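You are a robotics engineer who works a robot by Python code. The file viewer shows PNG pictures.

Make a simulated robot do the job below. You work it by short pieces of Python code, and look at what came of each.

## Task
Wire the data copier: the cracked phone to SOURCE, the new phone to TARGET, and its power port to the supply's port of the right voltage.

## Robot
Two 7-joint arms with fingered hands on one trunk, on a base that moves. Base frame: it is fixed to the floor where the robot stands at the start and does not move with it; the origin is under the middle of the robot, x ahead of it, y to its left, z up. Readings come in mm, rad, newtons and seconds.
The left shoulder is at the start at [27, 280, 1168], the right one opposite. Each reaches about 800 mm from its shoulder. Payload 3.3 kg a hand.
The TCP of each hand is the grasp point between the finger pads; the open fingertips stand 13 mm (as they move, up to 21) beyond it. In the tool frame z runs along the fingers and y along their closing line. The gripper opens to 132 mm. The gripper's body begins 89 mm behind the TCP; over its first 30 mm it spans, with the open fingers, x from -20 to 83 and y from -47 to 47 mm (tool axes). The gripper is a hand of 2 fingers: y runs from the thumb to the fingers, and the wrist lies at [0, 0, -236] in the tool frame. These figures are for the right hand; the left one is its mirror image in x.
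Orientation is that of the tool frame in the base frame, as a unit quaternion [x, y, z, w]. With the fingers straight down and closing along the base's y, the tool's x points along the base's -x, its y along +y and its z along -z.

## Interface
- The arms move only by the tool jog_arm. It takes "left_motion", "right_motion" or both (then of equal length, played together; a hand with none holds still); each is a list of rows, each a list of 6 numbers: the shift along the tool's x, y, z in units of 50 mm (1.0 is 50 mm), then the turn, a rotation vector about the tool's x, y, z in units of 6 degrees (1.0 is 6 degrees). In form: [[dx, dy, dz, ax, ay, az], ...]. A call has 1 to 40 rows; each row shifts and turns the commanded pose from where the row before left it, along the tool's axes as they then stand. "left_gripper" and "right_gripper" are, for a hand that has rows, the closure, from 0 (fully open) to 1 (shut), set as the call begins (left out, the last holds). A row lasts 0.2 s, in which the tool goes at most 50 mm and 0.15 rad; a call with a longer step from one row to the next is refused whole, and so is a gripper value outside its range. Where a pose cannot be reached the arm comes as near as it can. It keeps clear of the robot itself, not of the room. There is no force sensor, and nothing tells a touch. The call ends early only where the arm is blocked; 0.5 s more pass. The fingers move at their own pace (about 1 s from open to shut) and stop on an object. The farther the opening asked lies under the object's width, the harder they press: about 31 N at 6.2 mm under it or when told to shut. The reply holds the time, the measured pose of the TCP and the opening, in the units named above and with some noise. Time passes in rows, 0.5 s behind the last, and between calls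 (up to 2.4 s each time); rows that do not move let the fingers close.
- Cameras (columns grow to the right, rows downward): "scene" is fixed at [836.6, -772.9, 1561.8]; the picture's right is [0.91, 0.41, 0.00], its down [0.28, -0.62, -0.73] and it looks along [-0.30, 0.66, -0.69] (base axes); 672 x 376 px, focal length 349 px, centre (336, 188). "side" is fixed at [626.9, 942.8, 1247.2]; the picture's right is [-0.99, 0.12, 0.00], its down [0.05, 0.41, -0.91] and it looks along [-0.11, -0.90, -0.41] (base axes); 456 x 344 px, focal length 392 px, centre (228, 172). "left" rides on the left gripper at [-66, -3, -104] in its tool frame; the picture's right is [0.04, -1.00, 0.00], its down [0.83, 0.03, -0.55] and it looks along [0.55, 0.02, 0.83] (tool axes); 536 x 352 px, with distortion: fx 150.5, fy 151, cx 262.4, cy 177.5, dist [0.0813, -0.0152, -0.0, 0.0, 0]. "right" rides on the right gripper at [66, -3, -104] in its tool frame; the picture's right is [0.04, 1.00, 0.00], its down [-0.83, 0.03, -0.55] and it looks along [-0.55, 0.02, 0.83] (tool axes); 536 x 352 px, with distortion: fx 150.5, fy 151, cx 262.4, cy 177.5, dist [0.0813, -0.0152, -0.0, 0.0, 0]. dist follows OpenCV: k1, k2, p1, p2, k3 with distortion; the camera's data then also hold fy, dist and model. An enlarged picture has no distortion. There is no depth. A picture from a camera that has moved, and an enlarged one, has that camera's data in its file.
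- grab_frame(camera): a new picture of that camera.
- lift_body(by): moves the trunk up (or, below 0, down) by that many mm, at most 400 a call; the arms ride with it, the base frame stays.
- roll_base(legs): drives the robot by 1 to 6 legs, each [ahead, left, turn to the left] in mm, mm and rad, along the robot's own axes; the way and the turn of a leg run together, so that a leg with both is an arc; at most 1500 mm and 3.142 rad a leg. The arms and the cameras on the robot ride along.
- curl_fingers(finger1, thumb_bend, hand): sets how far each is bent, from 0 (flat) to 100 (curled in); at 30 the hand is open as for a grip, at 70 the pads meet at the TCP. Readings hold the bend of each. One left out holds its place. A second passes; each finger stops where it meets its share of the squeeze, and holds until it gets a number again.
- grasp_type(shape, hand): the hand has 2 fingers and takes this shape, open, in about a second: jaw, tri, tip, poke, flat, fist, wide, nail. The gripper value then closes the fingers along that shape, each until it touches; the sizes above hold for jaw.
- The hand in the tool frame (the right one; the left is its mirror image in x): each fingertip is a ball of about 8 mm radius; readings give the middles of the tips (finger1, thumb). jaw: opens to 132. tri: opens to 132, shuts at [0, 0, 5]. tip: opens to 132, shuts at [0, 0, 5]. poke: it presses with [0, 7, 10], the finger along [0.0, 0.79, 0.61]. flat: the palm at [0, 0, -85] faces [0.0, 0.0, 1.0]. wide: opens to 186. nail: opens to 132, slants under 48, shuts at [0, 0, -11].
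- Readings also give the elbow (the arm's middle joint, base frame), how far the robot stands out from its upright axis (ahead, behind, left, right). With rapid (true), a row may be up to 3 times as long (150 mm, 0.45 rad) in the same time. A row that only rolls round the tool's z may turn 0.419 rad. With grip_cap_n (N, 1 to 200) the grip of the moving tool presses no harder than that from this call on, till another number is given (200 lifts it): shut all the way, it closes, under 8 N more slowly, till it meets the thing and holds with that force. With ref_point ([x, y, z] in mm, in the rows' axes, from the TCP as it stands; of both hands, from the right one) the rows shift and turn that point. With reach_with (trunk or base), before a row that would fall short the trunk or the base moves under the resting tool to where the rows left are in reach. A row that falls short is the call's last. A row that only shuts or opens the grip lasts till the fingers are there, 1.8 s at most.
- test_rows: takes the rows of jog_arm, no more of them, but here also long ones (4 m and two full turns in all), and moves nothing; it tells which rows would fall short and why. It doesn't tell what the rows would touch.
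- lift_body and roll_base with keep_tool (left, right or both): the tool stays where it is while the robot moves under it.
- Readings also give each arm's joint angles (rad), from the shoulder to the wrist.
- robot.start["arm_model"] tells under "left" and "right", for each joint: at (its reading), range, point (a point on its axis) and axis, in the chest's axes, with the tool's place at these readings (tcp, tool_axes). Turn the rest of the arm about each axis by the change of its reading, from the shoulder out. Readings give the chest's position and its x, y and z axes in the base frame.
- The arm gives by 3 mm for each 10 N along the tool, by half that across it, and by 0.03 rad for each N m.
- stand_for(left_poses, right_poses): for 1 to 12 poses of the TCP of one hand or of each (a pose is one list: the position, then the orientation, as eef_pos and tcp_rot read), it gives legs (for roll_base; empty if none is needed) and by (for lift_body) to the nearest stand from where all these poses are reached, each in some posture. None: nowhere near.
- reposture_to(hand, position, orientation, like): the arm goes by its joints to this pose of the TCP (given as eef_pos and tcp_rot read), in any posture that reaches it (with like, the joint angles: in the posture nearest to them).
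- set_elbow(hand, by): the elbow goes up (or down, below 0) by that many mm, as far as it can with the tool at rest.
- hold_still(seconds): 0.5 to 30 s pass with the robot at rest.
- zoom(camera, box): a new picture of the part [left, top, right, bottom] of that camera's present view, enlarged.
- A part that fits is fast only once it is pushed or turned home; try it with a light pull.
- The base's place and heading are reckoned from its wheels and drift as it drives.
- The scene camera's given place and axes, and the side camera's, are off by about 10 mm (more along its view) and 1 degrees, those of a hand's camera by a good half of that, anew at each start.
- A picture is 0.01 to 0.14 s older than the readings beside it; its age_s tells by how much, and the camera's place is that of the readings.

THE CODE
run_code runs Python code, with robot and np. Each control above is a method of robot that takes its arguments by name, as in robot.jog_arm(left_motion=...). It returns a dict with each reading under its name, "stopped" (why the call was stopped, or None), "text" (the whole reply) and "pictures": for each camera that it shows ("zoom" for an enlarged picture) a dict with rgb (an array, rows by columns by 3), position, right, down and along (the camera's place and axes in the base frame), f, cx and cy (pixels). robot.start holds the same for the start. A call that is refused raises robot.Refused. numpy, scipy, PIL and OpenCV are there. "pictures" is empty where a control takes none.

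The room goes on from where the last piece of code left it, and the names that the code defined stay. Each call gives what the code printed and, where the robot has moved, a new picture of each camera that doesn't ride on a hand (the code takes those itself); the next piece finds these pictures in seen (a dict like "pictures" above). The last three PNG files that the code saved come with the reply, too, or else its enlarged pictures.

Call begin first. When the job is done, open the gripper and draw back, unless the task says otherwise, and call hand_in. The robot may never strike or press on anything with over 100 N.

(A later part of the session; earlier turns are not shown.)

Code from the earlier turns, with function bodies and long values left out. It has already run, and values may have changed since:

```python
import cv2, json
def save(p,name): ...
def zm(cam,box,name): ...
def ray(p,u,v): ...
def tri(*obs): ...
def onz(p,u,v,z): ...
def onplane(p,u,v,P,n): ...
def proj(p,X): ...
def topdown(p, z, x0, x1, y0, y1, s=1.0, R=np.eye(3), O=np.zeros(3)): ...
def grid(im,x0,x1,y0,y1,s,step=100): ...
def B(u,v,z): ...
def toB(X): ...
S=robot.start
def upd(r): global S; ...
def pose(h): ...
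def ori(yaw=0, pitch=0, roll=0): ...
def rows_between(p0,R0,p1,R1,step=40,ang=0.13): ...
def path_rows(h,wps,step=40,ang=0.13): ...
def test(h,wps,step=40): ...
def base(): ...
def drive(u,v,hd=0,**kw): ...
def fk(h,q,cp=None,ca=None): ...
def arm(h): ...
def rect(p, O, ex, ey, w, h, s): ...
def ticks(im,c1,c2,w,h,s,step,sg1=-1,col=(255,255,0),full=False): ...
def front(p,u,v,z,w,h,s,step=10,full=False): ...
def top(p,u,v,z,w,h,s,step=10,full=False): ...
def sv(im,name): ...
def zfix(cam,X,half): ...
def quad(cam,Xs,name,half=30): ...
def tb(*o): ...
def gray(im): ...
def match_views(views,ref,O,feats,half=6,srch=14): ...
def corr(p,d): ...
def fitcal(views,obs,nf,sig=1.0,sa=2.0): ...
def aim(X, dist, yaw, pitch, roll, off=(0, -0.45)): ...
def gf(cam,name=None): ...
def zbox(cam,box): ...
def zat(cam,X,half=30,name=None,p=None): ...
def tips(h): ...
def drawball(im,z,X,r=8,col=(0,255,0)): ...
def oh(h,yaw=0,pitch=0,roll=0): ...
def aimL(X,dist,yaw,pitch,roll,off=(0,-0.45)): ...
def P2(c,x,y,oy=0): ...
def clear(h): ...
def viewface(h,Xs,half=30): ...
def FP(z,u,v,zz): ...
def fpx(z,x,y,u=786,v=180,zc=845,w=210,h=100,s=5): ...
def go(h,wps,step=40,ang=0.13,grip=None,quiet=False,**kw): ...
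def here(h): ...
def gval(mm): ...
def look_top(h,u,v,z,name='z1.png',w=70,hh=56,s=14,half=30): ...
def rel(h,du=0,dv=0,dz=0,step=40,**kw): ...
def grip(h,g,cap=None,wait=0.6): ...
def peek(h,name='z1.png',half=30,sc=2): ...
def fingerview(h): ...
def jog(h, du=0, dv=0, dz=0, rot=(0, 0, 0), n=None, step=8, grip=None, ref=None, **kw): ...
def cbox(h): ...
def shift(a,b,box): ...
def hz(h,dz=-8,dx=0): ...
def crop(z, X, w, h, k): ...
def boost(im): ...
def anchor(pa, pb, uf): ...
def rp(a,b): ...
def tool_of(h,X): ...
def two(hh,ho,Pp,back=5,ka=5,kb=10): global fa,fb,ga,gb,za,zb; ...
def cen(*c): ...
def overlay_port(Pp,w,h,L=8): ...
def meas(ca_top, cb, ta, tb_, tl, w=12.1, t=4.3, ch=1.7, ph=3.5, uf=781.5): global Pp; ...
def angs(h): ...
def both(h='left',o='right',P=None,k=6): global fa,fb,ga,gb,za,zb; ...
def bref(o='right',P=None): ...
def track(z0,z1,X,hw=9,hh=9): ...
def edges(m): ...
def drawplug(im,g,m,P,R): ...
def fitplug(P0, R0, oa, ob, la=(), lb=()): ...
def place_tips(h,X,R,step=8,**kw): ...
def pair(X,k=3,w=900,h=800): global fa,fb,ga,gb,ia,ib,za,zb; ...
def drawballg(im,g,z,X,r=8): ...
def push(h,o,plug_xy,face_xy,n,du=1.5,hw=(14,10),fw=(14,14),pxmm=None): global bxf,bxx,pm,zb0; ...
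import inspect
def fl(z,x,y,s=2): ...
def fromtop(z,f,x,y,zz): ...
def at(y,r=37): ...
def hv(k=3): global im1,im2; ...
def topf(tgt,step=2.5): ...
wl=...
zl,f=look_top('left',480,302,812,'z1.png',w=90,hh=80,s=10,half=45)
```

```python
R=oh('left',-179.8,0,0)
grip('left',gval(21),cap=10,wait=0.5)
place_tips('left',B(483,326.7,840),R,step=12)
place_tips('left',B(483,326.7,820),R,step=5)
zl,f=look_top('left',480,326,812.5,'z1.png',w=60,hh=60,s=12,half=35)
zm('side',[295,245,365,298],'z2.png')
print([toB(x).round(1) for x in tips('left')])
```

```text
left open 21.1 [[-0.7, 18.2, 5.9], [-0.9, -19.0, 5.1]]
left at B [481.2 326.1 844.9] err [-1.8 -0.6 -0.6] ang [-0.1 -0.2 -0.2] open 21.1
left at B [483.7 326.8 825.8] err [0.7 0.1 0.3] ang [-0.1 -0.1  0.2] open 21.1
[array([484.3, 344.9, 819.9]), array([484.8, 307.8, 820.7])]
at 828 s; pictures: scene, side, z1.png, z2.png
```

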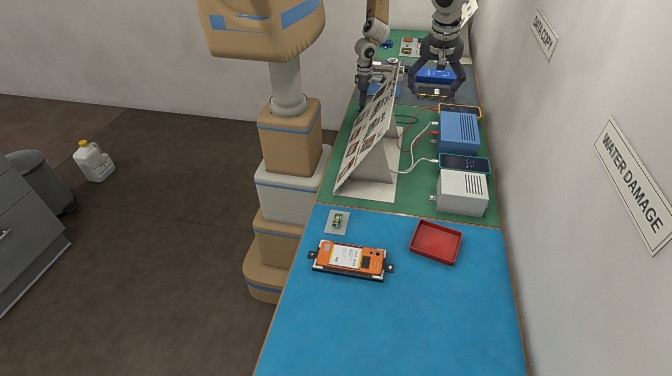

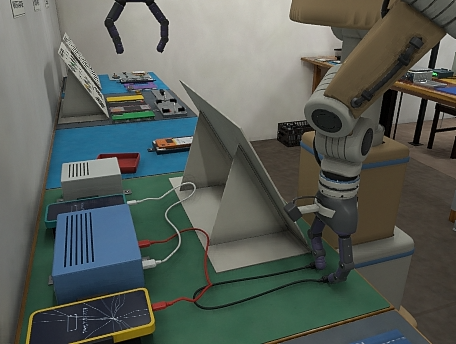

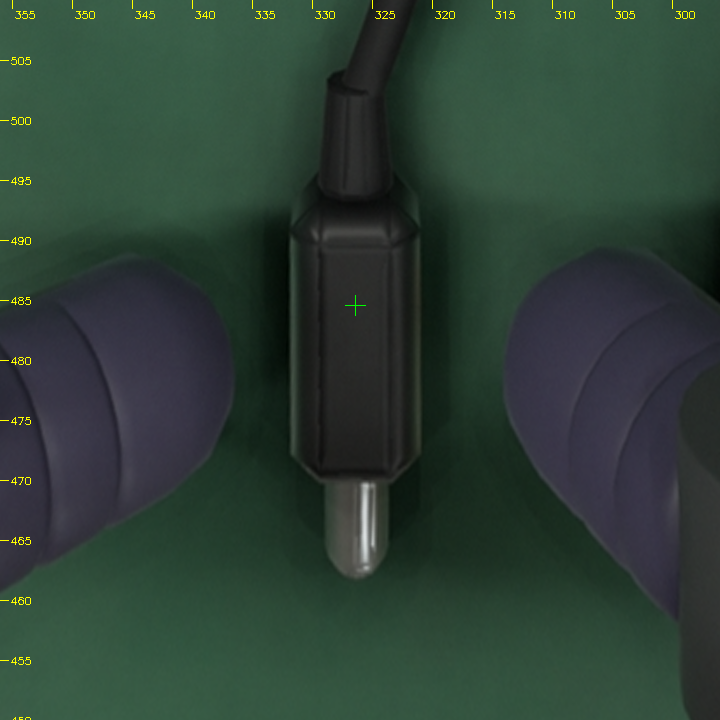

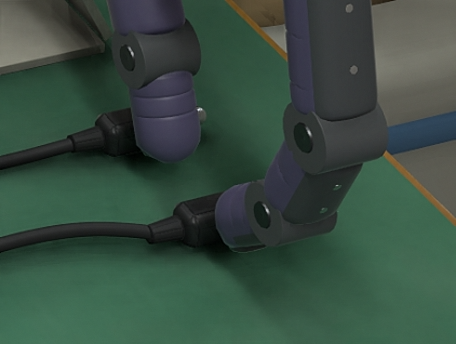

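```python
jog('left',du=-0.3,dv=0.6,dz=-7,step=4)
jog('left',dz=-4.8,step=2)
print(here('left'),[toB(x).round(1) for x in tips('left')])
grip('left',1.0,cap=10,wait=0.8)
z0=peek('left','z1.png')
jog('left',dz=10,step=4)
z1=peek('left','z2.png');o1=S['left_opening']
upd(robot.hold_still(seconds=6))
z2=peek('left','z3.png');print(o1,S['left_opening'],S['left_fingertips'])
```

```text
[485.879 327.306 814.7  ] [array([486.4, 345.5, 808.8]), array([485.8, 310.3, 811. ])]
left open 7.6 [[0.3, 14.1, 4.7], [-0.2, -7.7, 4.3]]
7.6 7.6 [[0.3, 14.1, 4.7], [-0.2, -7.7, 4.3]]
at 838 s; pictures: scene, side, z1.png, z2.png, z3.png
```

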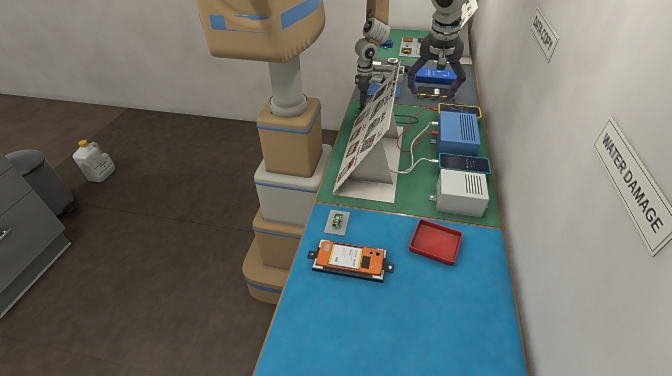

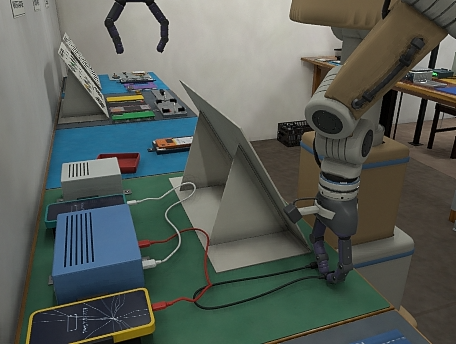

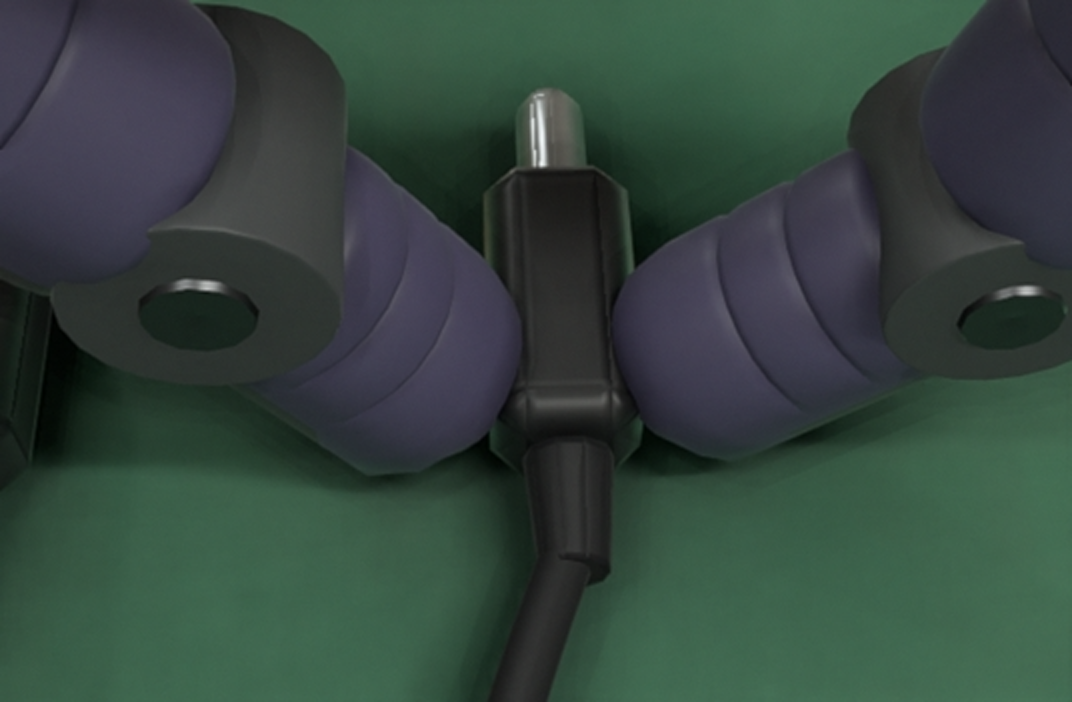

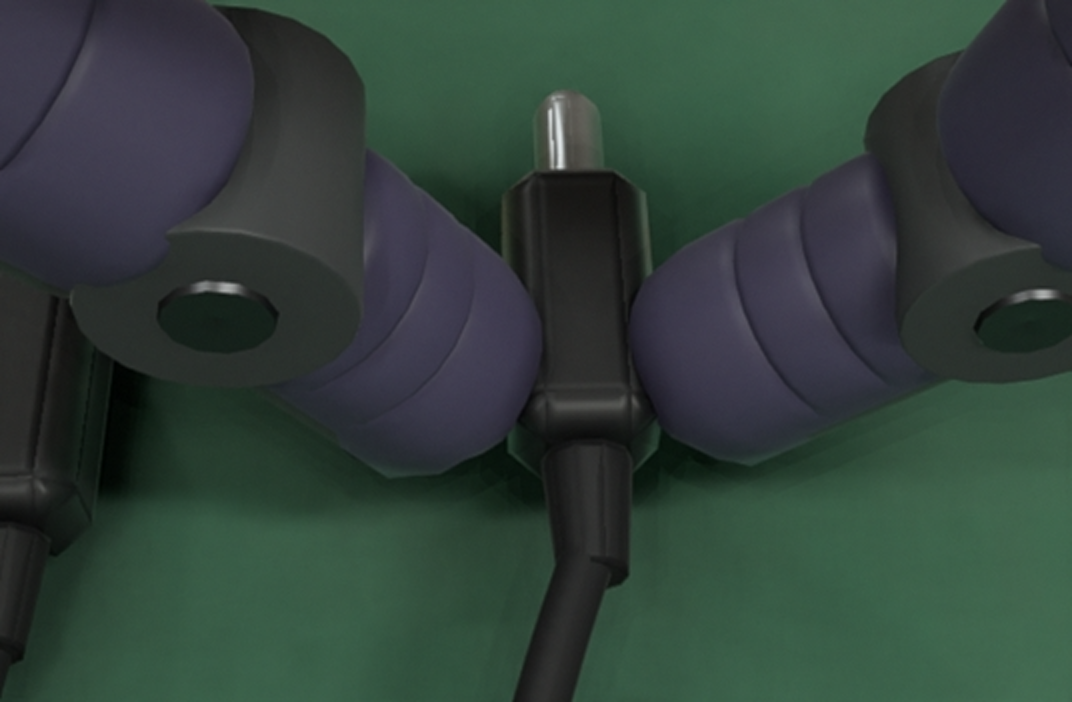

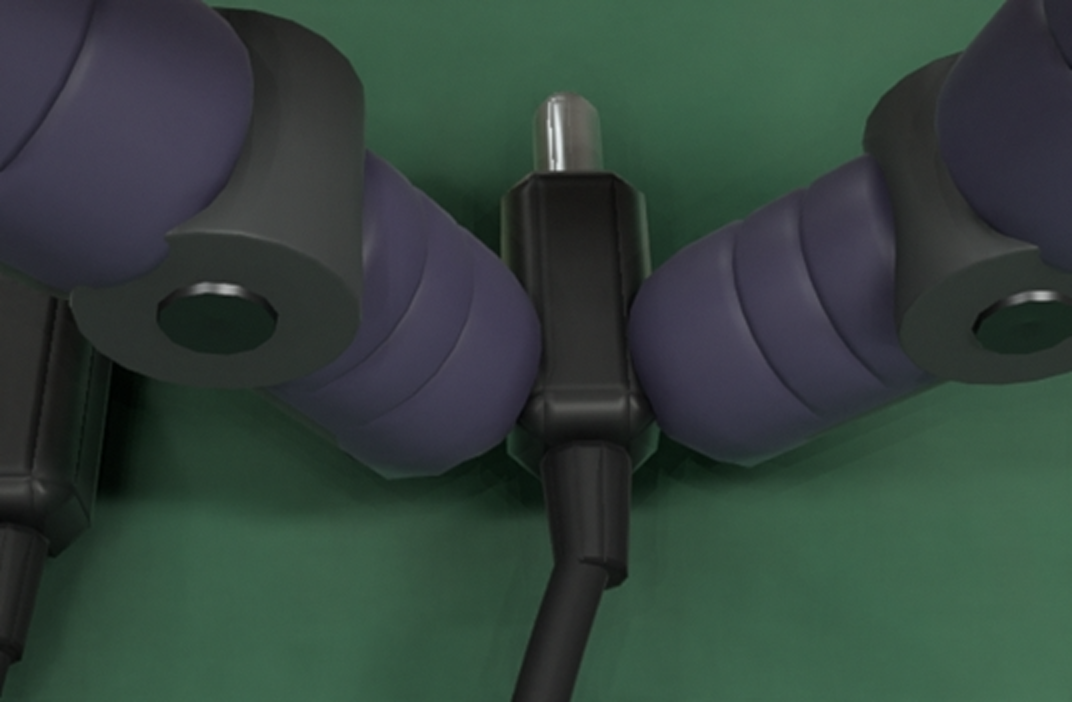

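```python
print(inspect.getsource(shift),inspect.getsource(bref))
def fixedzoom(h,box=[224,150,314,209]):
    return zbox(h,box)
pl=gf('left');P,R=pose('left');c=proj(pl,P+R@[0,0,5]);BOXL=[c[0]-45,c[1]-29.5,c[0]+45,c[1]+29.5]
grip('left',1.0,cap=18,wait=1.0)
zz=[zbox('left',BOXL)]
for i in range(3):
    upd(robot.hold_still(seconds=7));zz.append(zbox('left',BOXL))
def bx(x,y,w,h): return (535-x-w,350-y-h,535-x+w,350-y+h)
for z in zz[1:]: print('nose',shift(zz[0],z,bx(282,70,35,35)),'tail',shift(zz[0],z,bx(292,270,30,25)),'joint',shift(zz[0],z,bx(108,160,40,25)))
print(S['left_opening'],S['left_fingertips'])
sv(np.hstack([zz[0]['rgb'][::-1,::-1],zz[-1]['rgb'][::-1,::-1]]),'z1.png')
zm('side',[305,248,355,286],'z2.png')
```

```text
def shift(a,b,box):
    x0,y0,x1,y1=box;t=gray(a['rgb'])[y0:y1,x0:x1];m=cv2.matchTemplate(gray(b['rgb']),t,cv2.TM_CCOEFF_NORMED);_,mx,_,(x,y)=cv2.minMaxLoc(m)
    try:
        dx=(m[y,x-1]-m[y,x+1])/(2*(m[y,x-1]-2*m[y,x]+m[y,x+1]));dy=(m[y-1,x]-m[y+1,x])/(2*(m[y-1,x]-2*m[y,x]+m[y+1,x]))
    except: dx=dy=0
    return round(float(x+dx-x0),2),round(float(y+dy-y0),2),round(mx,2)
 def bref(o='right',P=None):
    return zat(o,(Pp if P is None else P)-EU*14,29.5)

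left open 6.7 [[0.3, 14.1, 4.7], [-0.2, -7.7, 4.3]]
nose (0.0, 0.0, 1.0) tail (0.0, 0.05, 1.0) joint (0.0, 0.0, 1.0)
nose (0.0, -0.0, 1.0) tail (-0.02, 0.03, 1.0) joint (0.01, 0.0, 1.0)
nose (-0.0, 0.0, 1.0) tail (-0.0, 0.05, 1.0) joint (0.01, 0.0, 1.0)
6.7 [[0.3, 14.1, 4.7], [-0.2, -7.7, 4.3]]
at 861 s; pictures: scene, side, z1.png, z2.png
```

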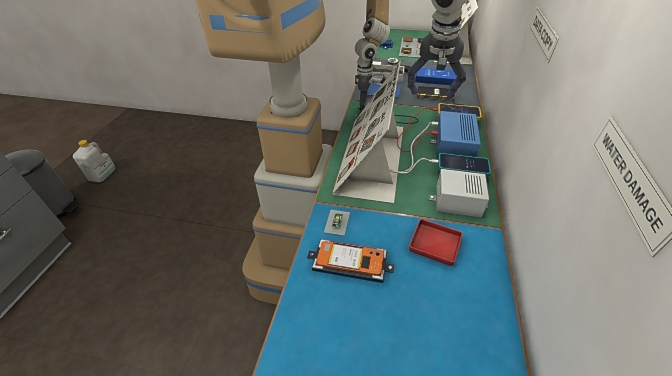

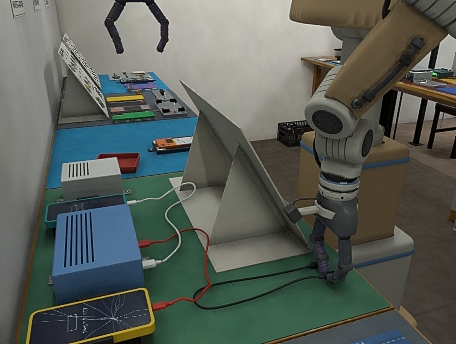

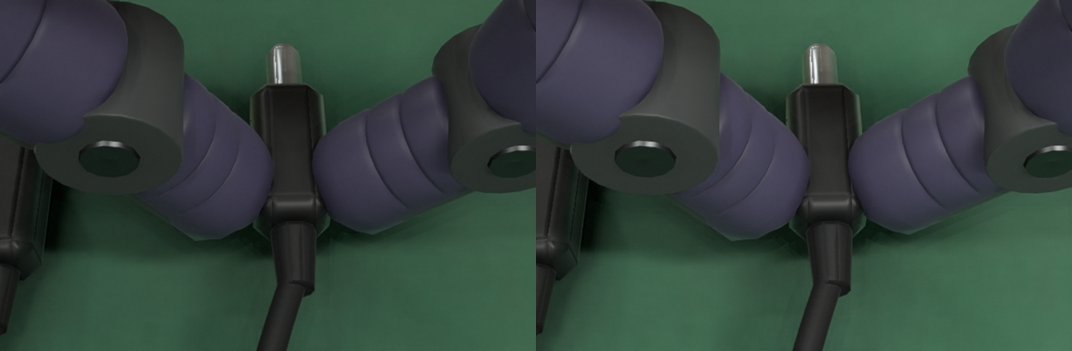

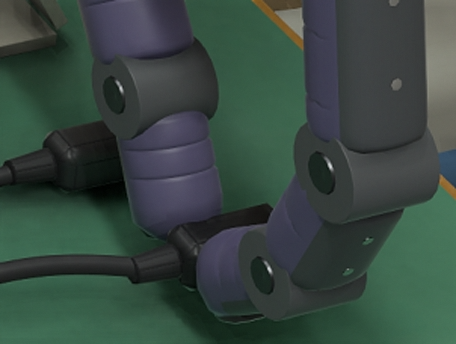

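```python
go('right',[(B(700,-200,1230),ori(88,10))],step=30)
drive(140,64,keep_tool='left')
print(here('left'),here('right'),S['left_opening'])
R=pose('left')[1]
wl=[(B(450,332,850),R),(B(385,340,900),R)]
t=test('left',wl);print(t)
if t.startswith('every'): go('left',wl,step=8)
print(S['left_opening'])
zm('side',[150,200,400,340],'z1.png')
```

```text
right at B [ 701.3 -201.5 1227.3] err [ 1.3 -1.5 -2.7] ang [ 0.3 -0.2  0. ] open 69.3
base B [143.   62.8   0. ] hd -0.6
[485.659 328.173 822.8  ] [ 583.807 -200.88  1227.8  ] 6.7
every row is in reach
left fingertips at the last pose, as now bent (base frame): [[300.0, 427.0, 895.0], [305.0, 405.0, 896.0]]
left at B [384.1 340.6 901.1] err [-0.9  0.6  1.1] ang [-0.  -0.1  0. ] open 6.7
6.7
at 869 s; pictures: scene, side, z1.png
```

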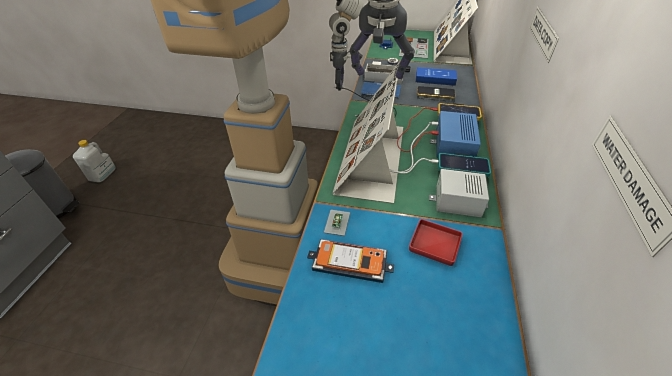

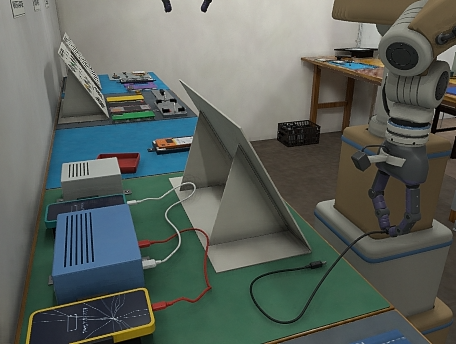

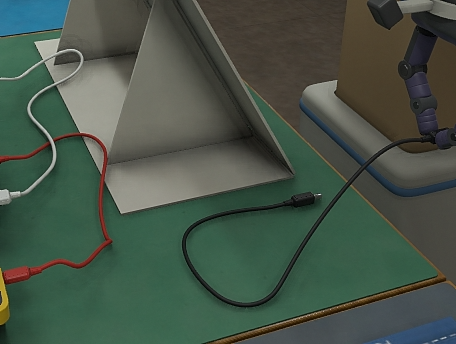

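```python
wl=[(B(440,345,1000),oh('left',-140,0,0)),(B(500,350,1100),oh('left',-90,0,0)),(B(535,340,1200),oh('left',-45,15,0)),(B(535,330,1290),oh('left',-15,35,0))]
t=test('left',wl+[(B(535,330,1420),oh('left',0,45,0))]);print(t)
t=test('left',wl)
if t.startswith('every'): go('left',wl,step=14,ang=0.1)
print(S['left_opening'],S['left_joint angles'])
zm('side',[150,150,400,340],'z1.png')
```

```text
every row is in reach
left fingertips at the last pose, as now bent (base frame): [[460.0, 423.0, 1416.0], [454.0, 445.0, 1416.0]]
left at B [ 537.2  330.8 1288.7] err [ 2.2  0.8 -1.3] ang [ 0.   0.  -0.1] open 6.7
6.7 [2.314, 0.963, -1.827, 2.447, -1.274, -0.035, 1.251]
at 876 s; pictures: scene, side, z1.png
```

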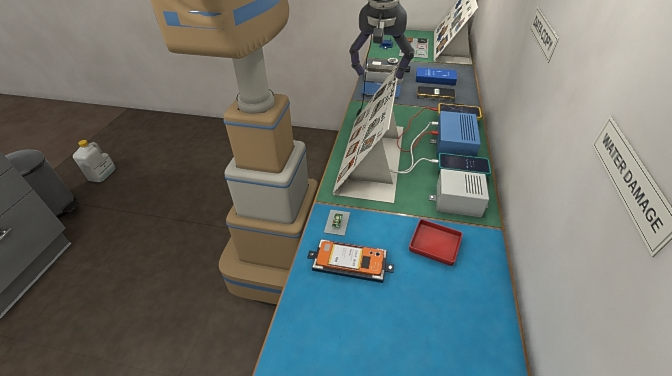

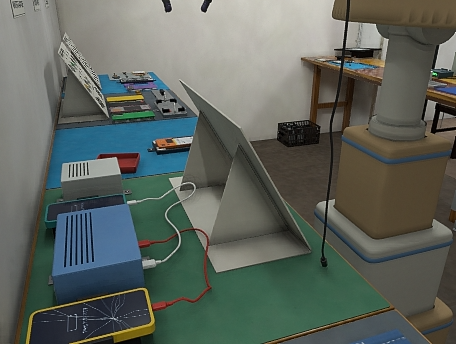

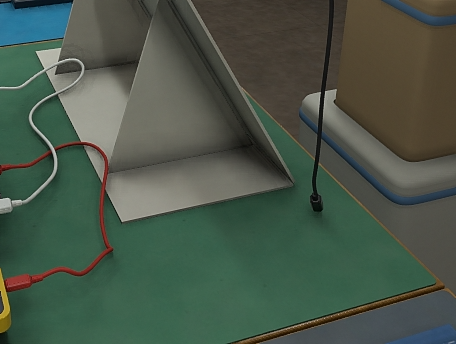

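```python
wl=[(B(512,305,1296),oh('left',-10,38,0)),(B(515,310,1340),oh('left',-5,42,0)),(B(535,330,1420),oh('left',0,45,0))]
t=test('left',wl);print(t)
if t.startswith('every'): go('left',wl,step=7,ang=0.06)
upd(robot.hold_still(seconds=2))
print(S['left_opening'],S['left_joint angles'])
zs=zm('side',[220,100,380,260],'z1.png')
peek('left','z2.png',half=45)
```

```text
left hand would fall short: row 1 (row 1: joint 4 at its end (1 is at the shoulder); short by 20.0 mm and 0.052 rad; another posture of the arm reaches the last pose; with reach_with the robot looks for a place from which the rows are in reach)
left fingertips at the last pose, as now bent (base frame): [[458.0, 423.0, 1417.0], [452.0, 444.0, 1418.0]]
6.7 [2.313, 0.963, -1.827, 2.445, -1.274, -0.033, 1.248]
at 879 s; pictures: scene, side, z1.png, z2.png
```

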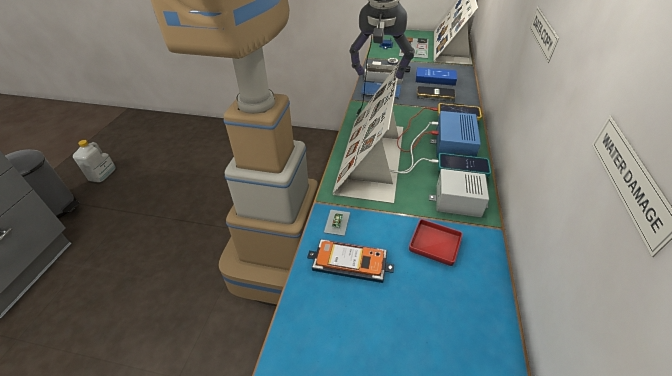

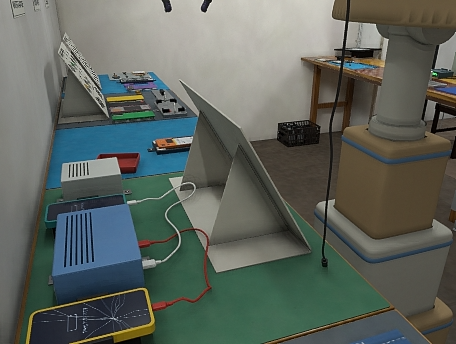

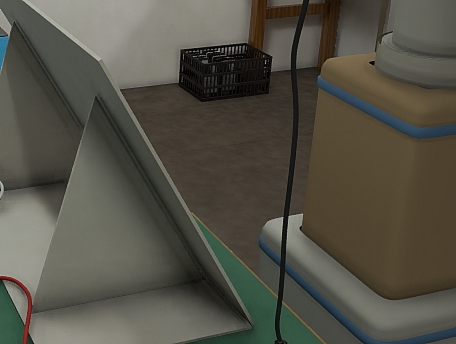

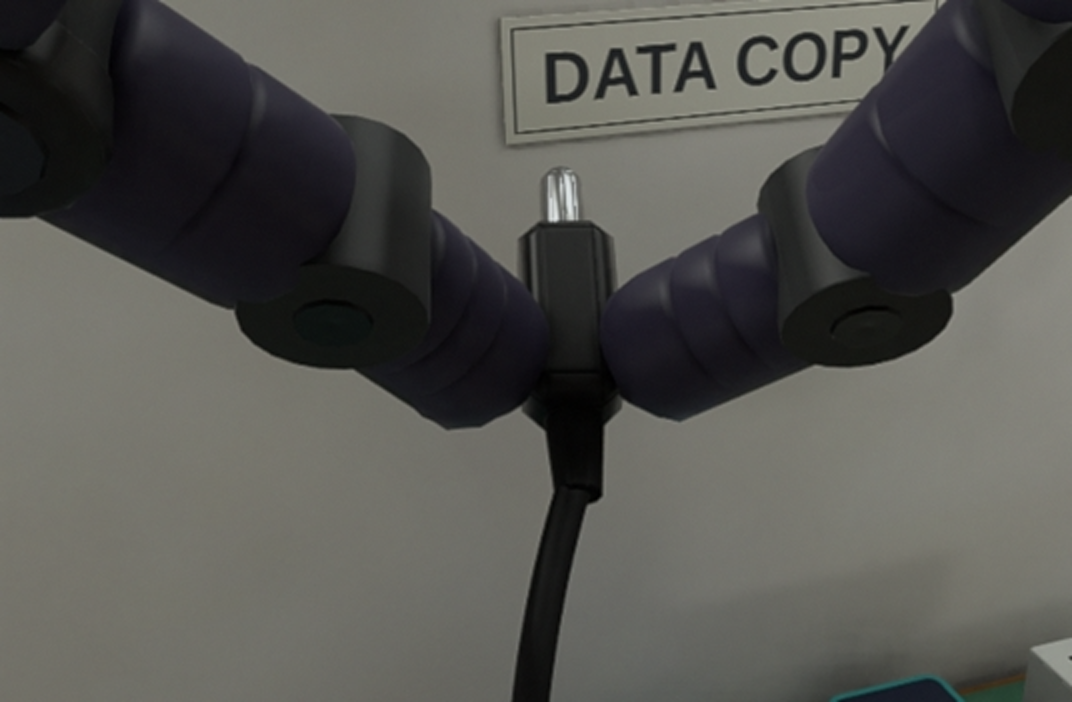

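```python
wl=[(B(540,330,1330),oh('left',-10,38,0)),(B(540,330,1400),oh('left',0,42,0))]
t=test('left',wl);print(t)
if t.startswith('every'): go('left',wl,step=7,ang=0.06)
upd(robot.hold_still(seconds=2))
ps=robot.start['pictures']['side']
for z_ in(1250,1000,900): print(z_,proj(ps,B(520,330,z_)).round(0))
zs=zm('side',[220,110,380,270],'z1.png')
p=gf('left');sv(cv2.resize(p['rgb'][::-1,::-1],None,fx=2,fy=2,interpolation=cv2.INTER_CUBIC),'z2.png')
```

```text
every row is in reach
left fingertips at the last pose, as now bent (base frame): [[462.0, 423.0, 1397.0], [457.0, 444.0, 1398.0]]
left at B [ 538.5  328.3 1400.6] err [-1.5 -1.7  0.6] ang [-0.3 -0.2  0.3] open 6.7
1250 [332.  -8.]
1000 [313. 177.]
900 [308. 234.]
at 884 s; pictures: scene, side, z1.png, z2.png
```

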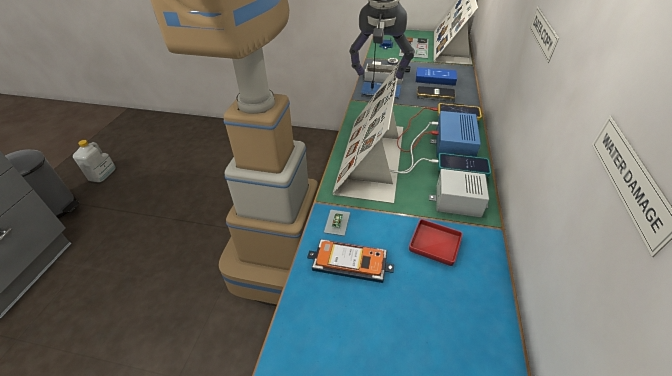

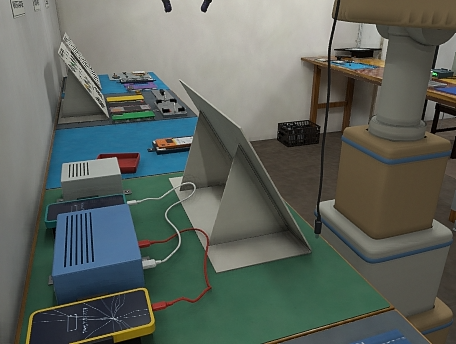

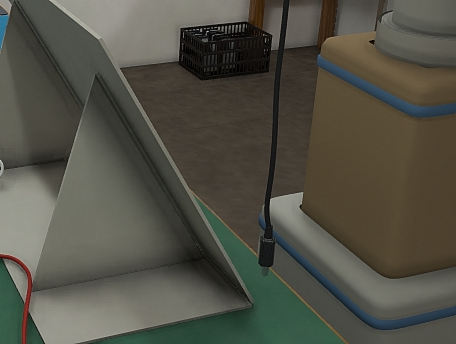

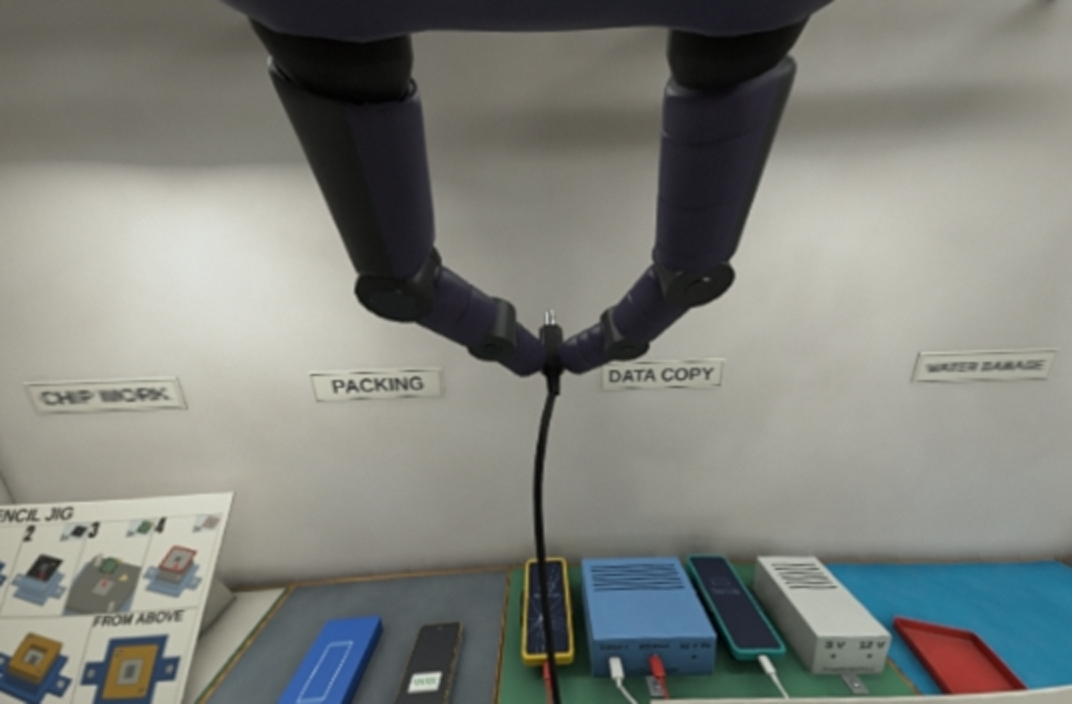

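```python
R=oh('left',0,42,0)
def safe(h,wl,**k):
    t=test(h,wl)
    if not t.startswith('every'): print(t);raise SystemExit
    return go(h,wl,**k)
safe('left',[(B(560,330,1402),R),(B(730,330,1405),R)],step=8)
safe('left',[(B(750,330,1405),R)],step=4)
drive(275,-60,keep_tool='left');print(here('left'),here('right'),S['left_opening'])
upd(robot.hold_still(seconds=2))
```

```text
left at B [ 729.1  331.3 1406.1] err [-0.9  1.3  1.1] ang [0.1 0.  0.2] open 6.7
left at B [ 751.6  329.  1403. ] err [ 1.6 -1.  -2. ] ang [ 0.2  0.1 -0.4] open 6.9
base B [268.6 -55.2   0. ] hd 0.4
[ 749.414  331.461 1403.3  ] [ 717.827 -314.744 1228.3  ] 6.9
at 898 s; pictures: scene, side
```

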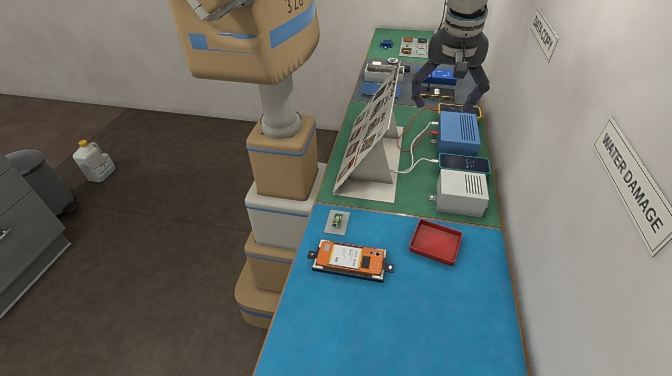

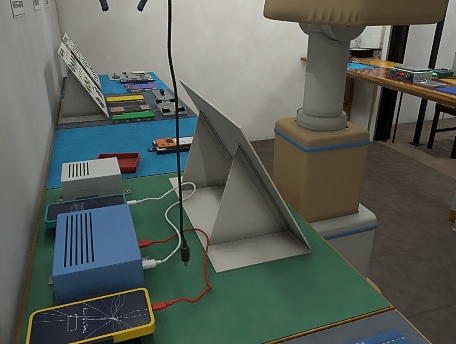

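```python
safe('left',[(B(750,320,1405),R),(B(750,110,1405),R)],step=8)
drive(275,-310,keep_tool='left');print(here('left'),here('right'),S['left_opening'])
safe('left',[(B(750,100,1405),R),(B(750,-170,1405),R)],step=8)
safe('left',[(B(750,-185,1405),R)],step=3)
upd(robot.hold_still(seconds=4))
```

```text
left at B [ 751.4  109.9 1404.6] err [ 1.4 -0.1 -0.4] ang [0.2 0.2 0.1] open 6.9
base B [ 281.2 -308.4    0. ] hd 0.5
[ 752.289  108.531 1402.3  ] [ 725.16  -570.271 1228.6  ] 6.9
left at B [ 749.2 -170.9 1405.9] err [-0.8 -0.9  0.9] ang [ 0.2  0.3 -0. ] open 6.9
left at B [ 750.9 -183.9 1404.5] err [ 0.9  1.1 -0.5] ang [-0.  -0.4  0.1] open 6.9
at 924 s; pictures: scene, side
```

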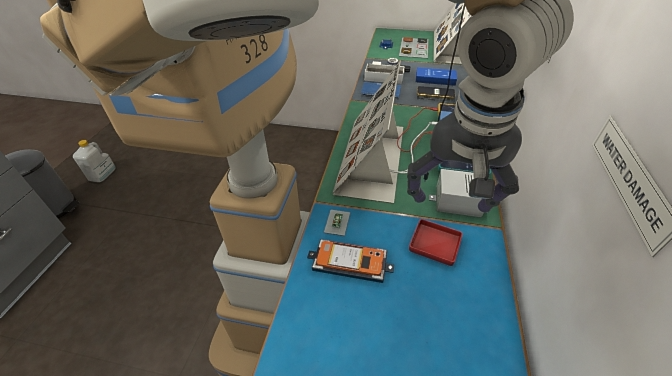

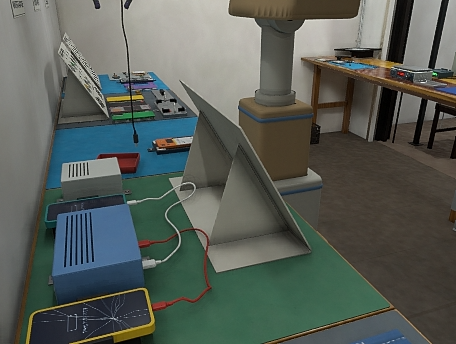

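```python
safe('right',[(B(705,-470,1060),ori(88,20))],step=25)
upd(robot.hold_still(seconds=1))
zr=zat('right',B(715,-185,880),60);sv(boost(cv2.resize(zr['rgb'][::-1,::-1],None,fx=2,fy=2,interpolation=cv2.INTER_CUBIC)),'z1.png')
zs=zm('side',[96,110,176,170],'z2.png')
```

```text
right at B [ 703.1 -470.7 1059.7] err [-1.9 -0.7 -0.3] ang [-0.2  0.1  0.3] open 69.3
at 927 s; pictures: scene, side, z1.png, z2.png
```

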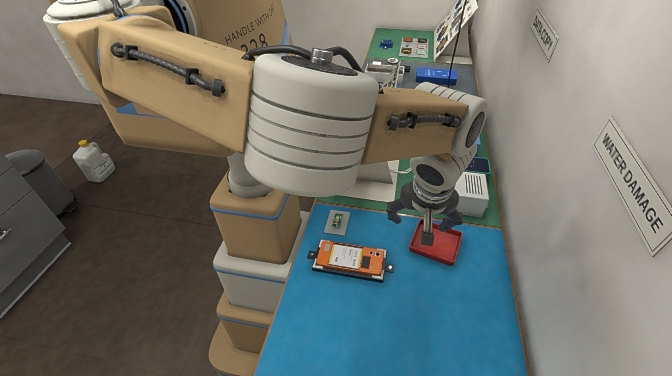

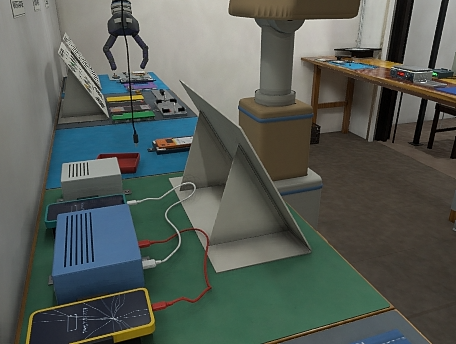

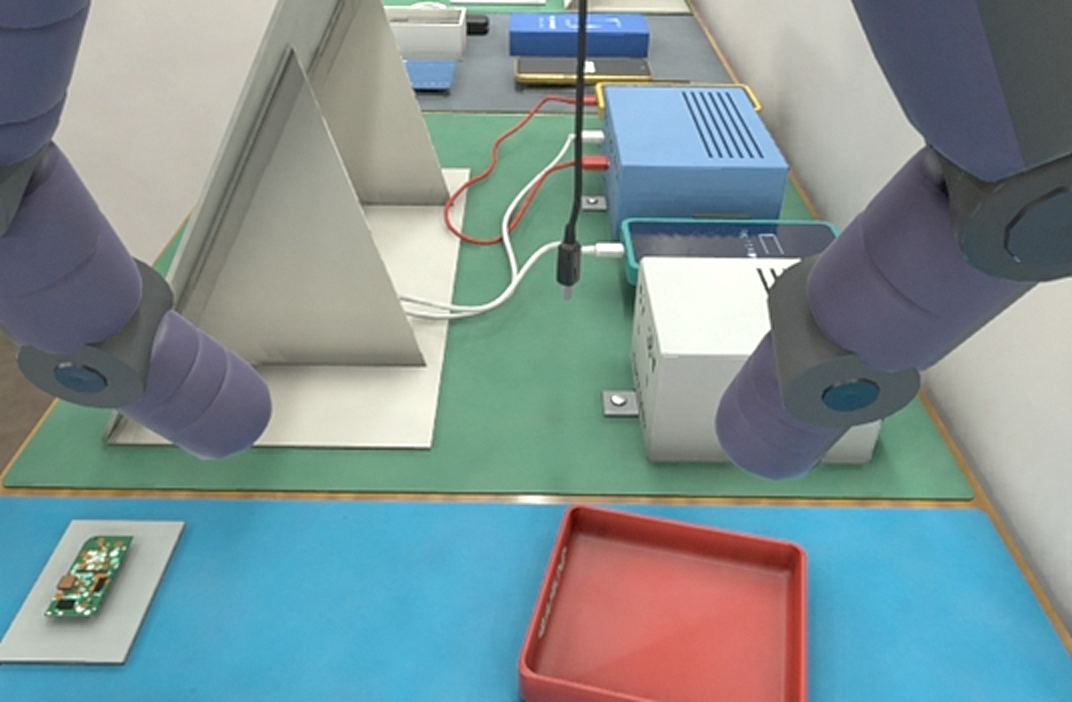

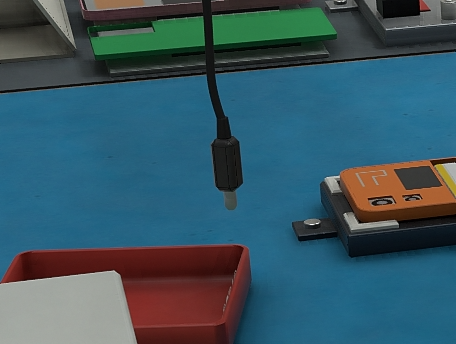

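```python
N=tb(fl(zr,567,298),(zs,231,210))
for q in[(600,492),(433,447),(425,364),(603,416),(647,461),(575,507)]: print(q,toB(onz(*fl(zr,*q),802)).round(0))
```

```text
[ 729.1 -163.1  898. ] [2.4, 2.4]
(600, 492) [ 752. -211.  802.]
(433, 447) [ 656. -174.  802.]
(425, 364) [643. -89. 802.]
(603, 416) [ 758. -142.  802.]
(647, 461) [ 781. -184.  802.]
(575, 507) [ 738. -223.  802.]
at 927 s; pictures: none, as the robot has not moved
```

```python
safe('left',[(B(733,-190,1370),R)],step=5)
upd(robot.hold_still(seconds=1.5))
safe('left',[(B(733,-188,1318),R),(B(733,-165,1298),R),(B(733,-105,1255),oh('left',0,38,0))],step=5)
safe('left',[(B(738,-20,1170),oh('left',0,28,0))],step=8)
zr=zat('right',B(715,-120,830),50);sv(boost(cv2.resize(zr['rgb'][::-1,::-1],None,fx=2,fy=2,interpolation=cv2.INTER_CUBIC)),'z1.png')
print(S['left_opening'])
```

```text
left at B [ 733.1 -191.2 1369.8] err [ 0.1 -1.2 -0.2] ang [-0.3  0.2  0. ] open 7.0
left at B [ 731.2 -103.6 1255.8] err [-1.8  1.4  0.8] ang [ 0.1 -0.2  0.1] open 7.0
left at B [ 739.6  -22.2 1168.7] err [ 1.6 -2.2 -1.3] ang [-0.1 -0.  -0. ] open 7.0
7.0
at 942 s; pictures: scene, side, z1.png
```

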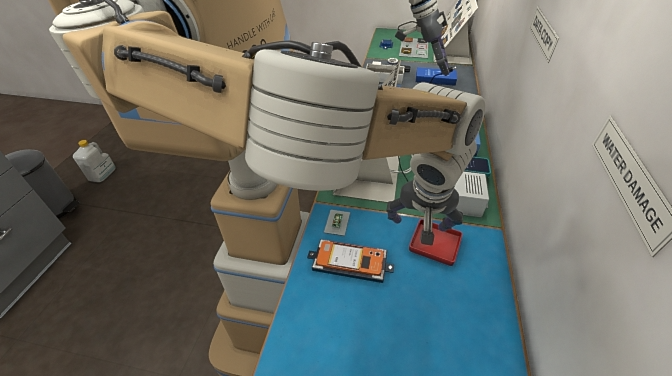

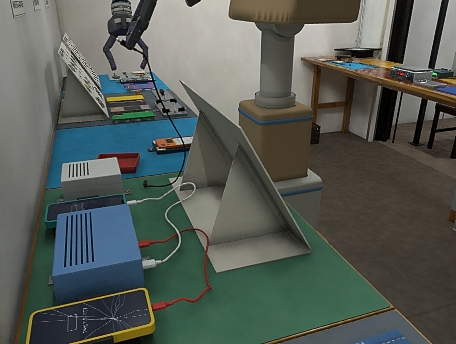

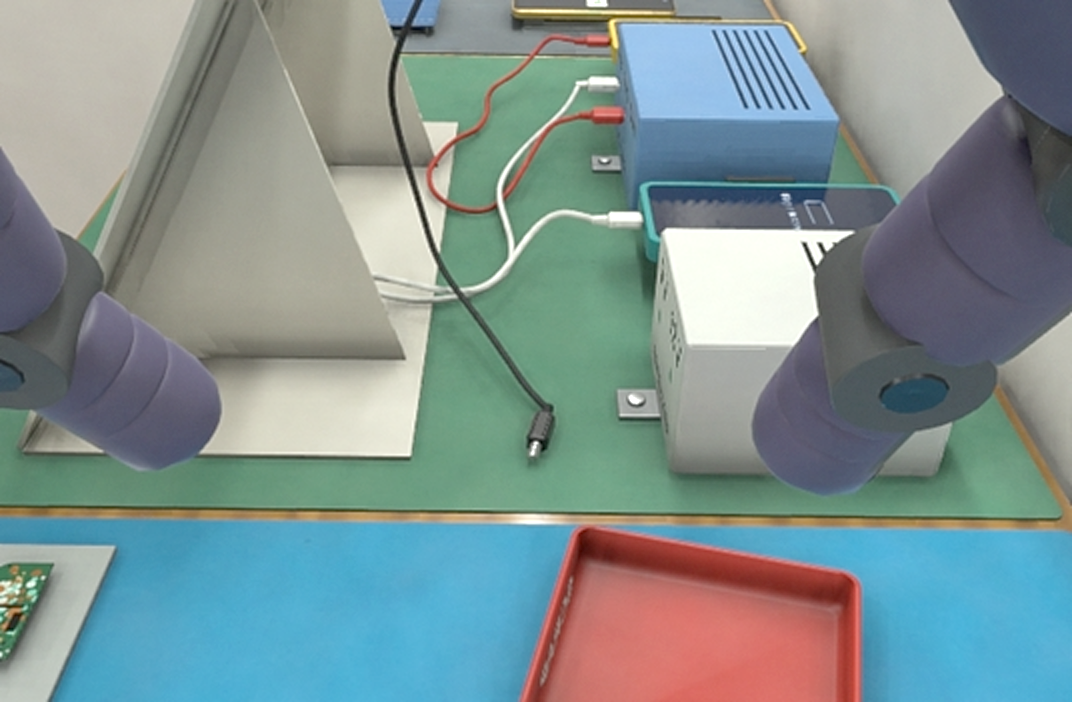

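```python
safe('left',[(B(748,50,1110),oh('left',0,18,0))],step=8)
drive(277,-100,keep_tool='left');print(here('left'),here('right'),S['left_opening'])
upd(robot.lift_body(by=-90,keep_tool='both'));print(here('left'),here('right'),S['chest position'])
safe('left',[(B(752,115,1020),oh('left',-10,3,0))],step=8);clear('left');clear('right')
zr=zat('right',B(715,-40,830),70);sv(boost(cv2.resize(zr['rgb'][::-1,::-1],None,fx=2,fy=2,interpolation=cv2.INTER_CUBIC)),'z1.png')
```

```text
left at B [ 746.1   51.5 1108.4] err [-1.9  1.5 -1.6] ang [-0.2  0.2  0.3] open 7.0
base B [ 276.1 -102.9    0. ] hd -0.1
[ 749.202   50.251 1108.6  ] [ 700.152 -261.558 1058.6  ] 7.0
[ 749.016   50.803 1111.8  ] [ 701.065 -262.064 1060.7  ] [299.7, -39.5, 1333.1]
left at B [ 751.   113.9 1017. ] err [-1.  -1.1 -3. ] ang [-0.2  0.1  0.1] open 7.0
 card clearance upper,fore,j5,wrist,hand [318, 270, 219, 177, 120] cam 63
 card clearance upper,fore,j5,wrist,hand [445, 340, 284, 235, 118] cam 227
at 956 s; pictures: scene, side, z1.png
```

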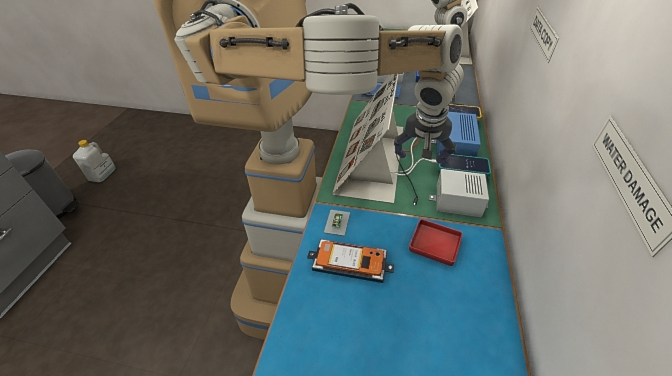

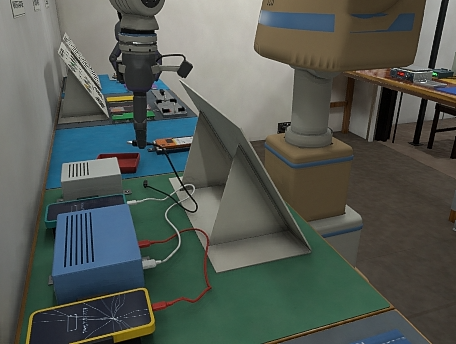

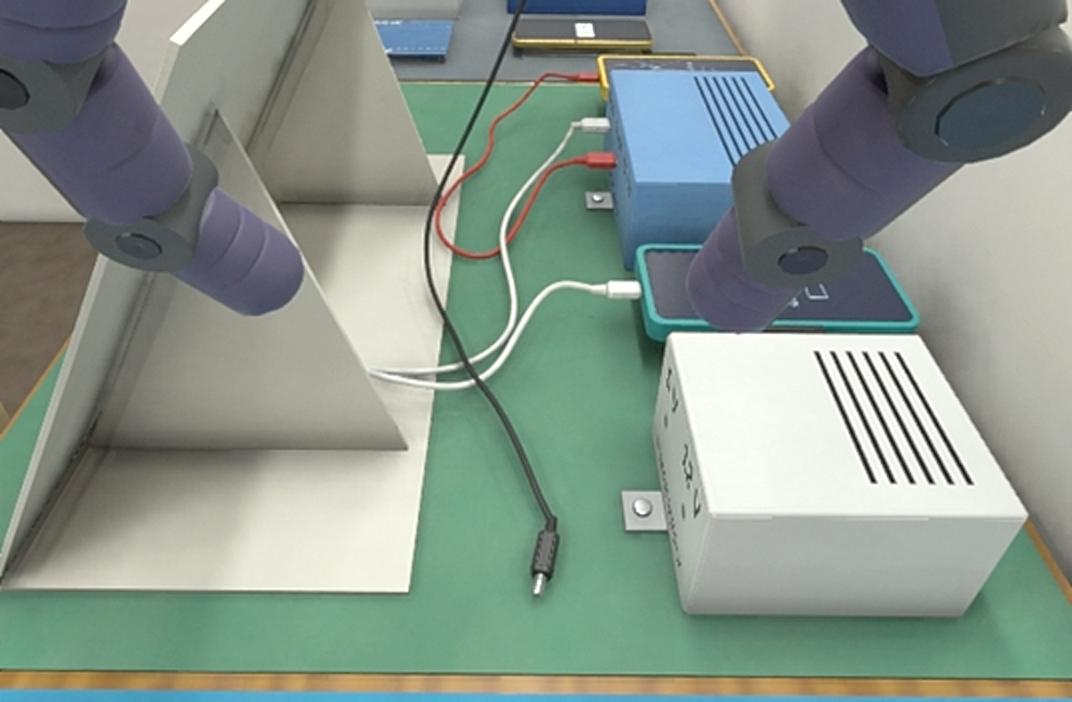

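```python
upd(robot.lift_body(by=-105,keep_tool='both'));print(here('left'),here('right'),S['chest position'])
safe('right',[(B(718,-200,960),ori(88,25)),(B(720,-135,895),ori(88,25))],step=20);clear('right')
RI=oh('left',-1,3,0)
safe('left',[(B(752,112,900),oh('left',-5,3,0))],step=10);clear('left')
safe('left',[(B(748,108,849),RI)],step=6);clear('left')
Pp=B(781.5,111,841)
two('left','right',Pp,back=10,ka=3.5,kb=7)
```

```text
[ 751.167  115.121 1019.7  ] [ 700.726 -261.273 1059.1  ] [300.0, -39.3, 1226.1]
right at B [ 719.9 -135.   895.5] err [-0.1  0.   0.5] ang [0.  0.2 0.5] open 69.3
 card clearance upper,fore,j5,wrist,hand [300, 160, 123, 102, 74] cam 116
left at B [750.6 110.3 899.7] err [-1.4 -1.7 -0.3] ang [ 0.2  0.1 -0.4] open 7.0
 card clearance upper,fore,j5,wrist,hand [207, 166, 134, 118, 104] cam 28
left at B [748.2 109.4 848.4] err [ 0.2  1.4 -0.6] ang [ 0.2 -0.4  0.5] open 7.0
 card clearance upper,fore,j5,wrist,hand [171, 127, 114, 110, 96] cam 19
at 966 s; pictures: scene, side, z1.png, z2.png
```

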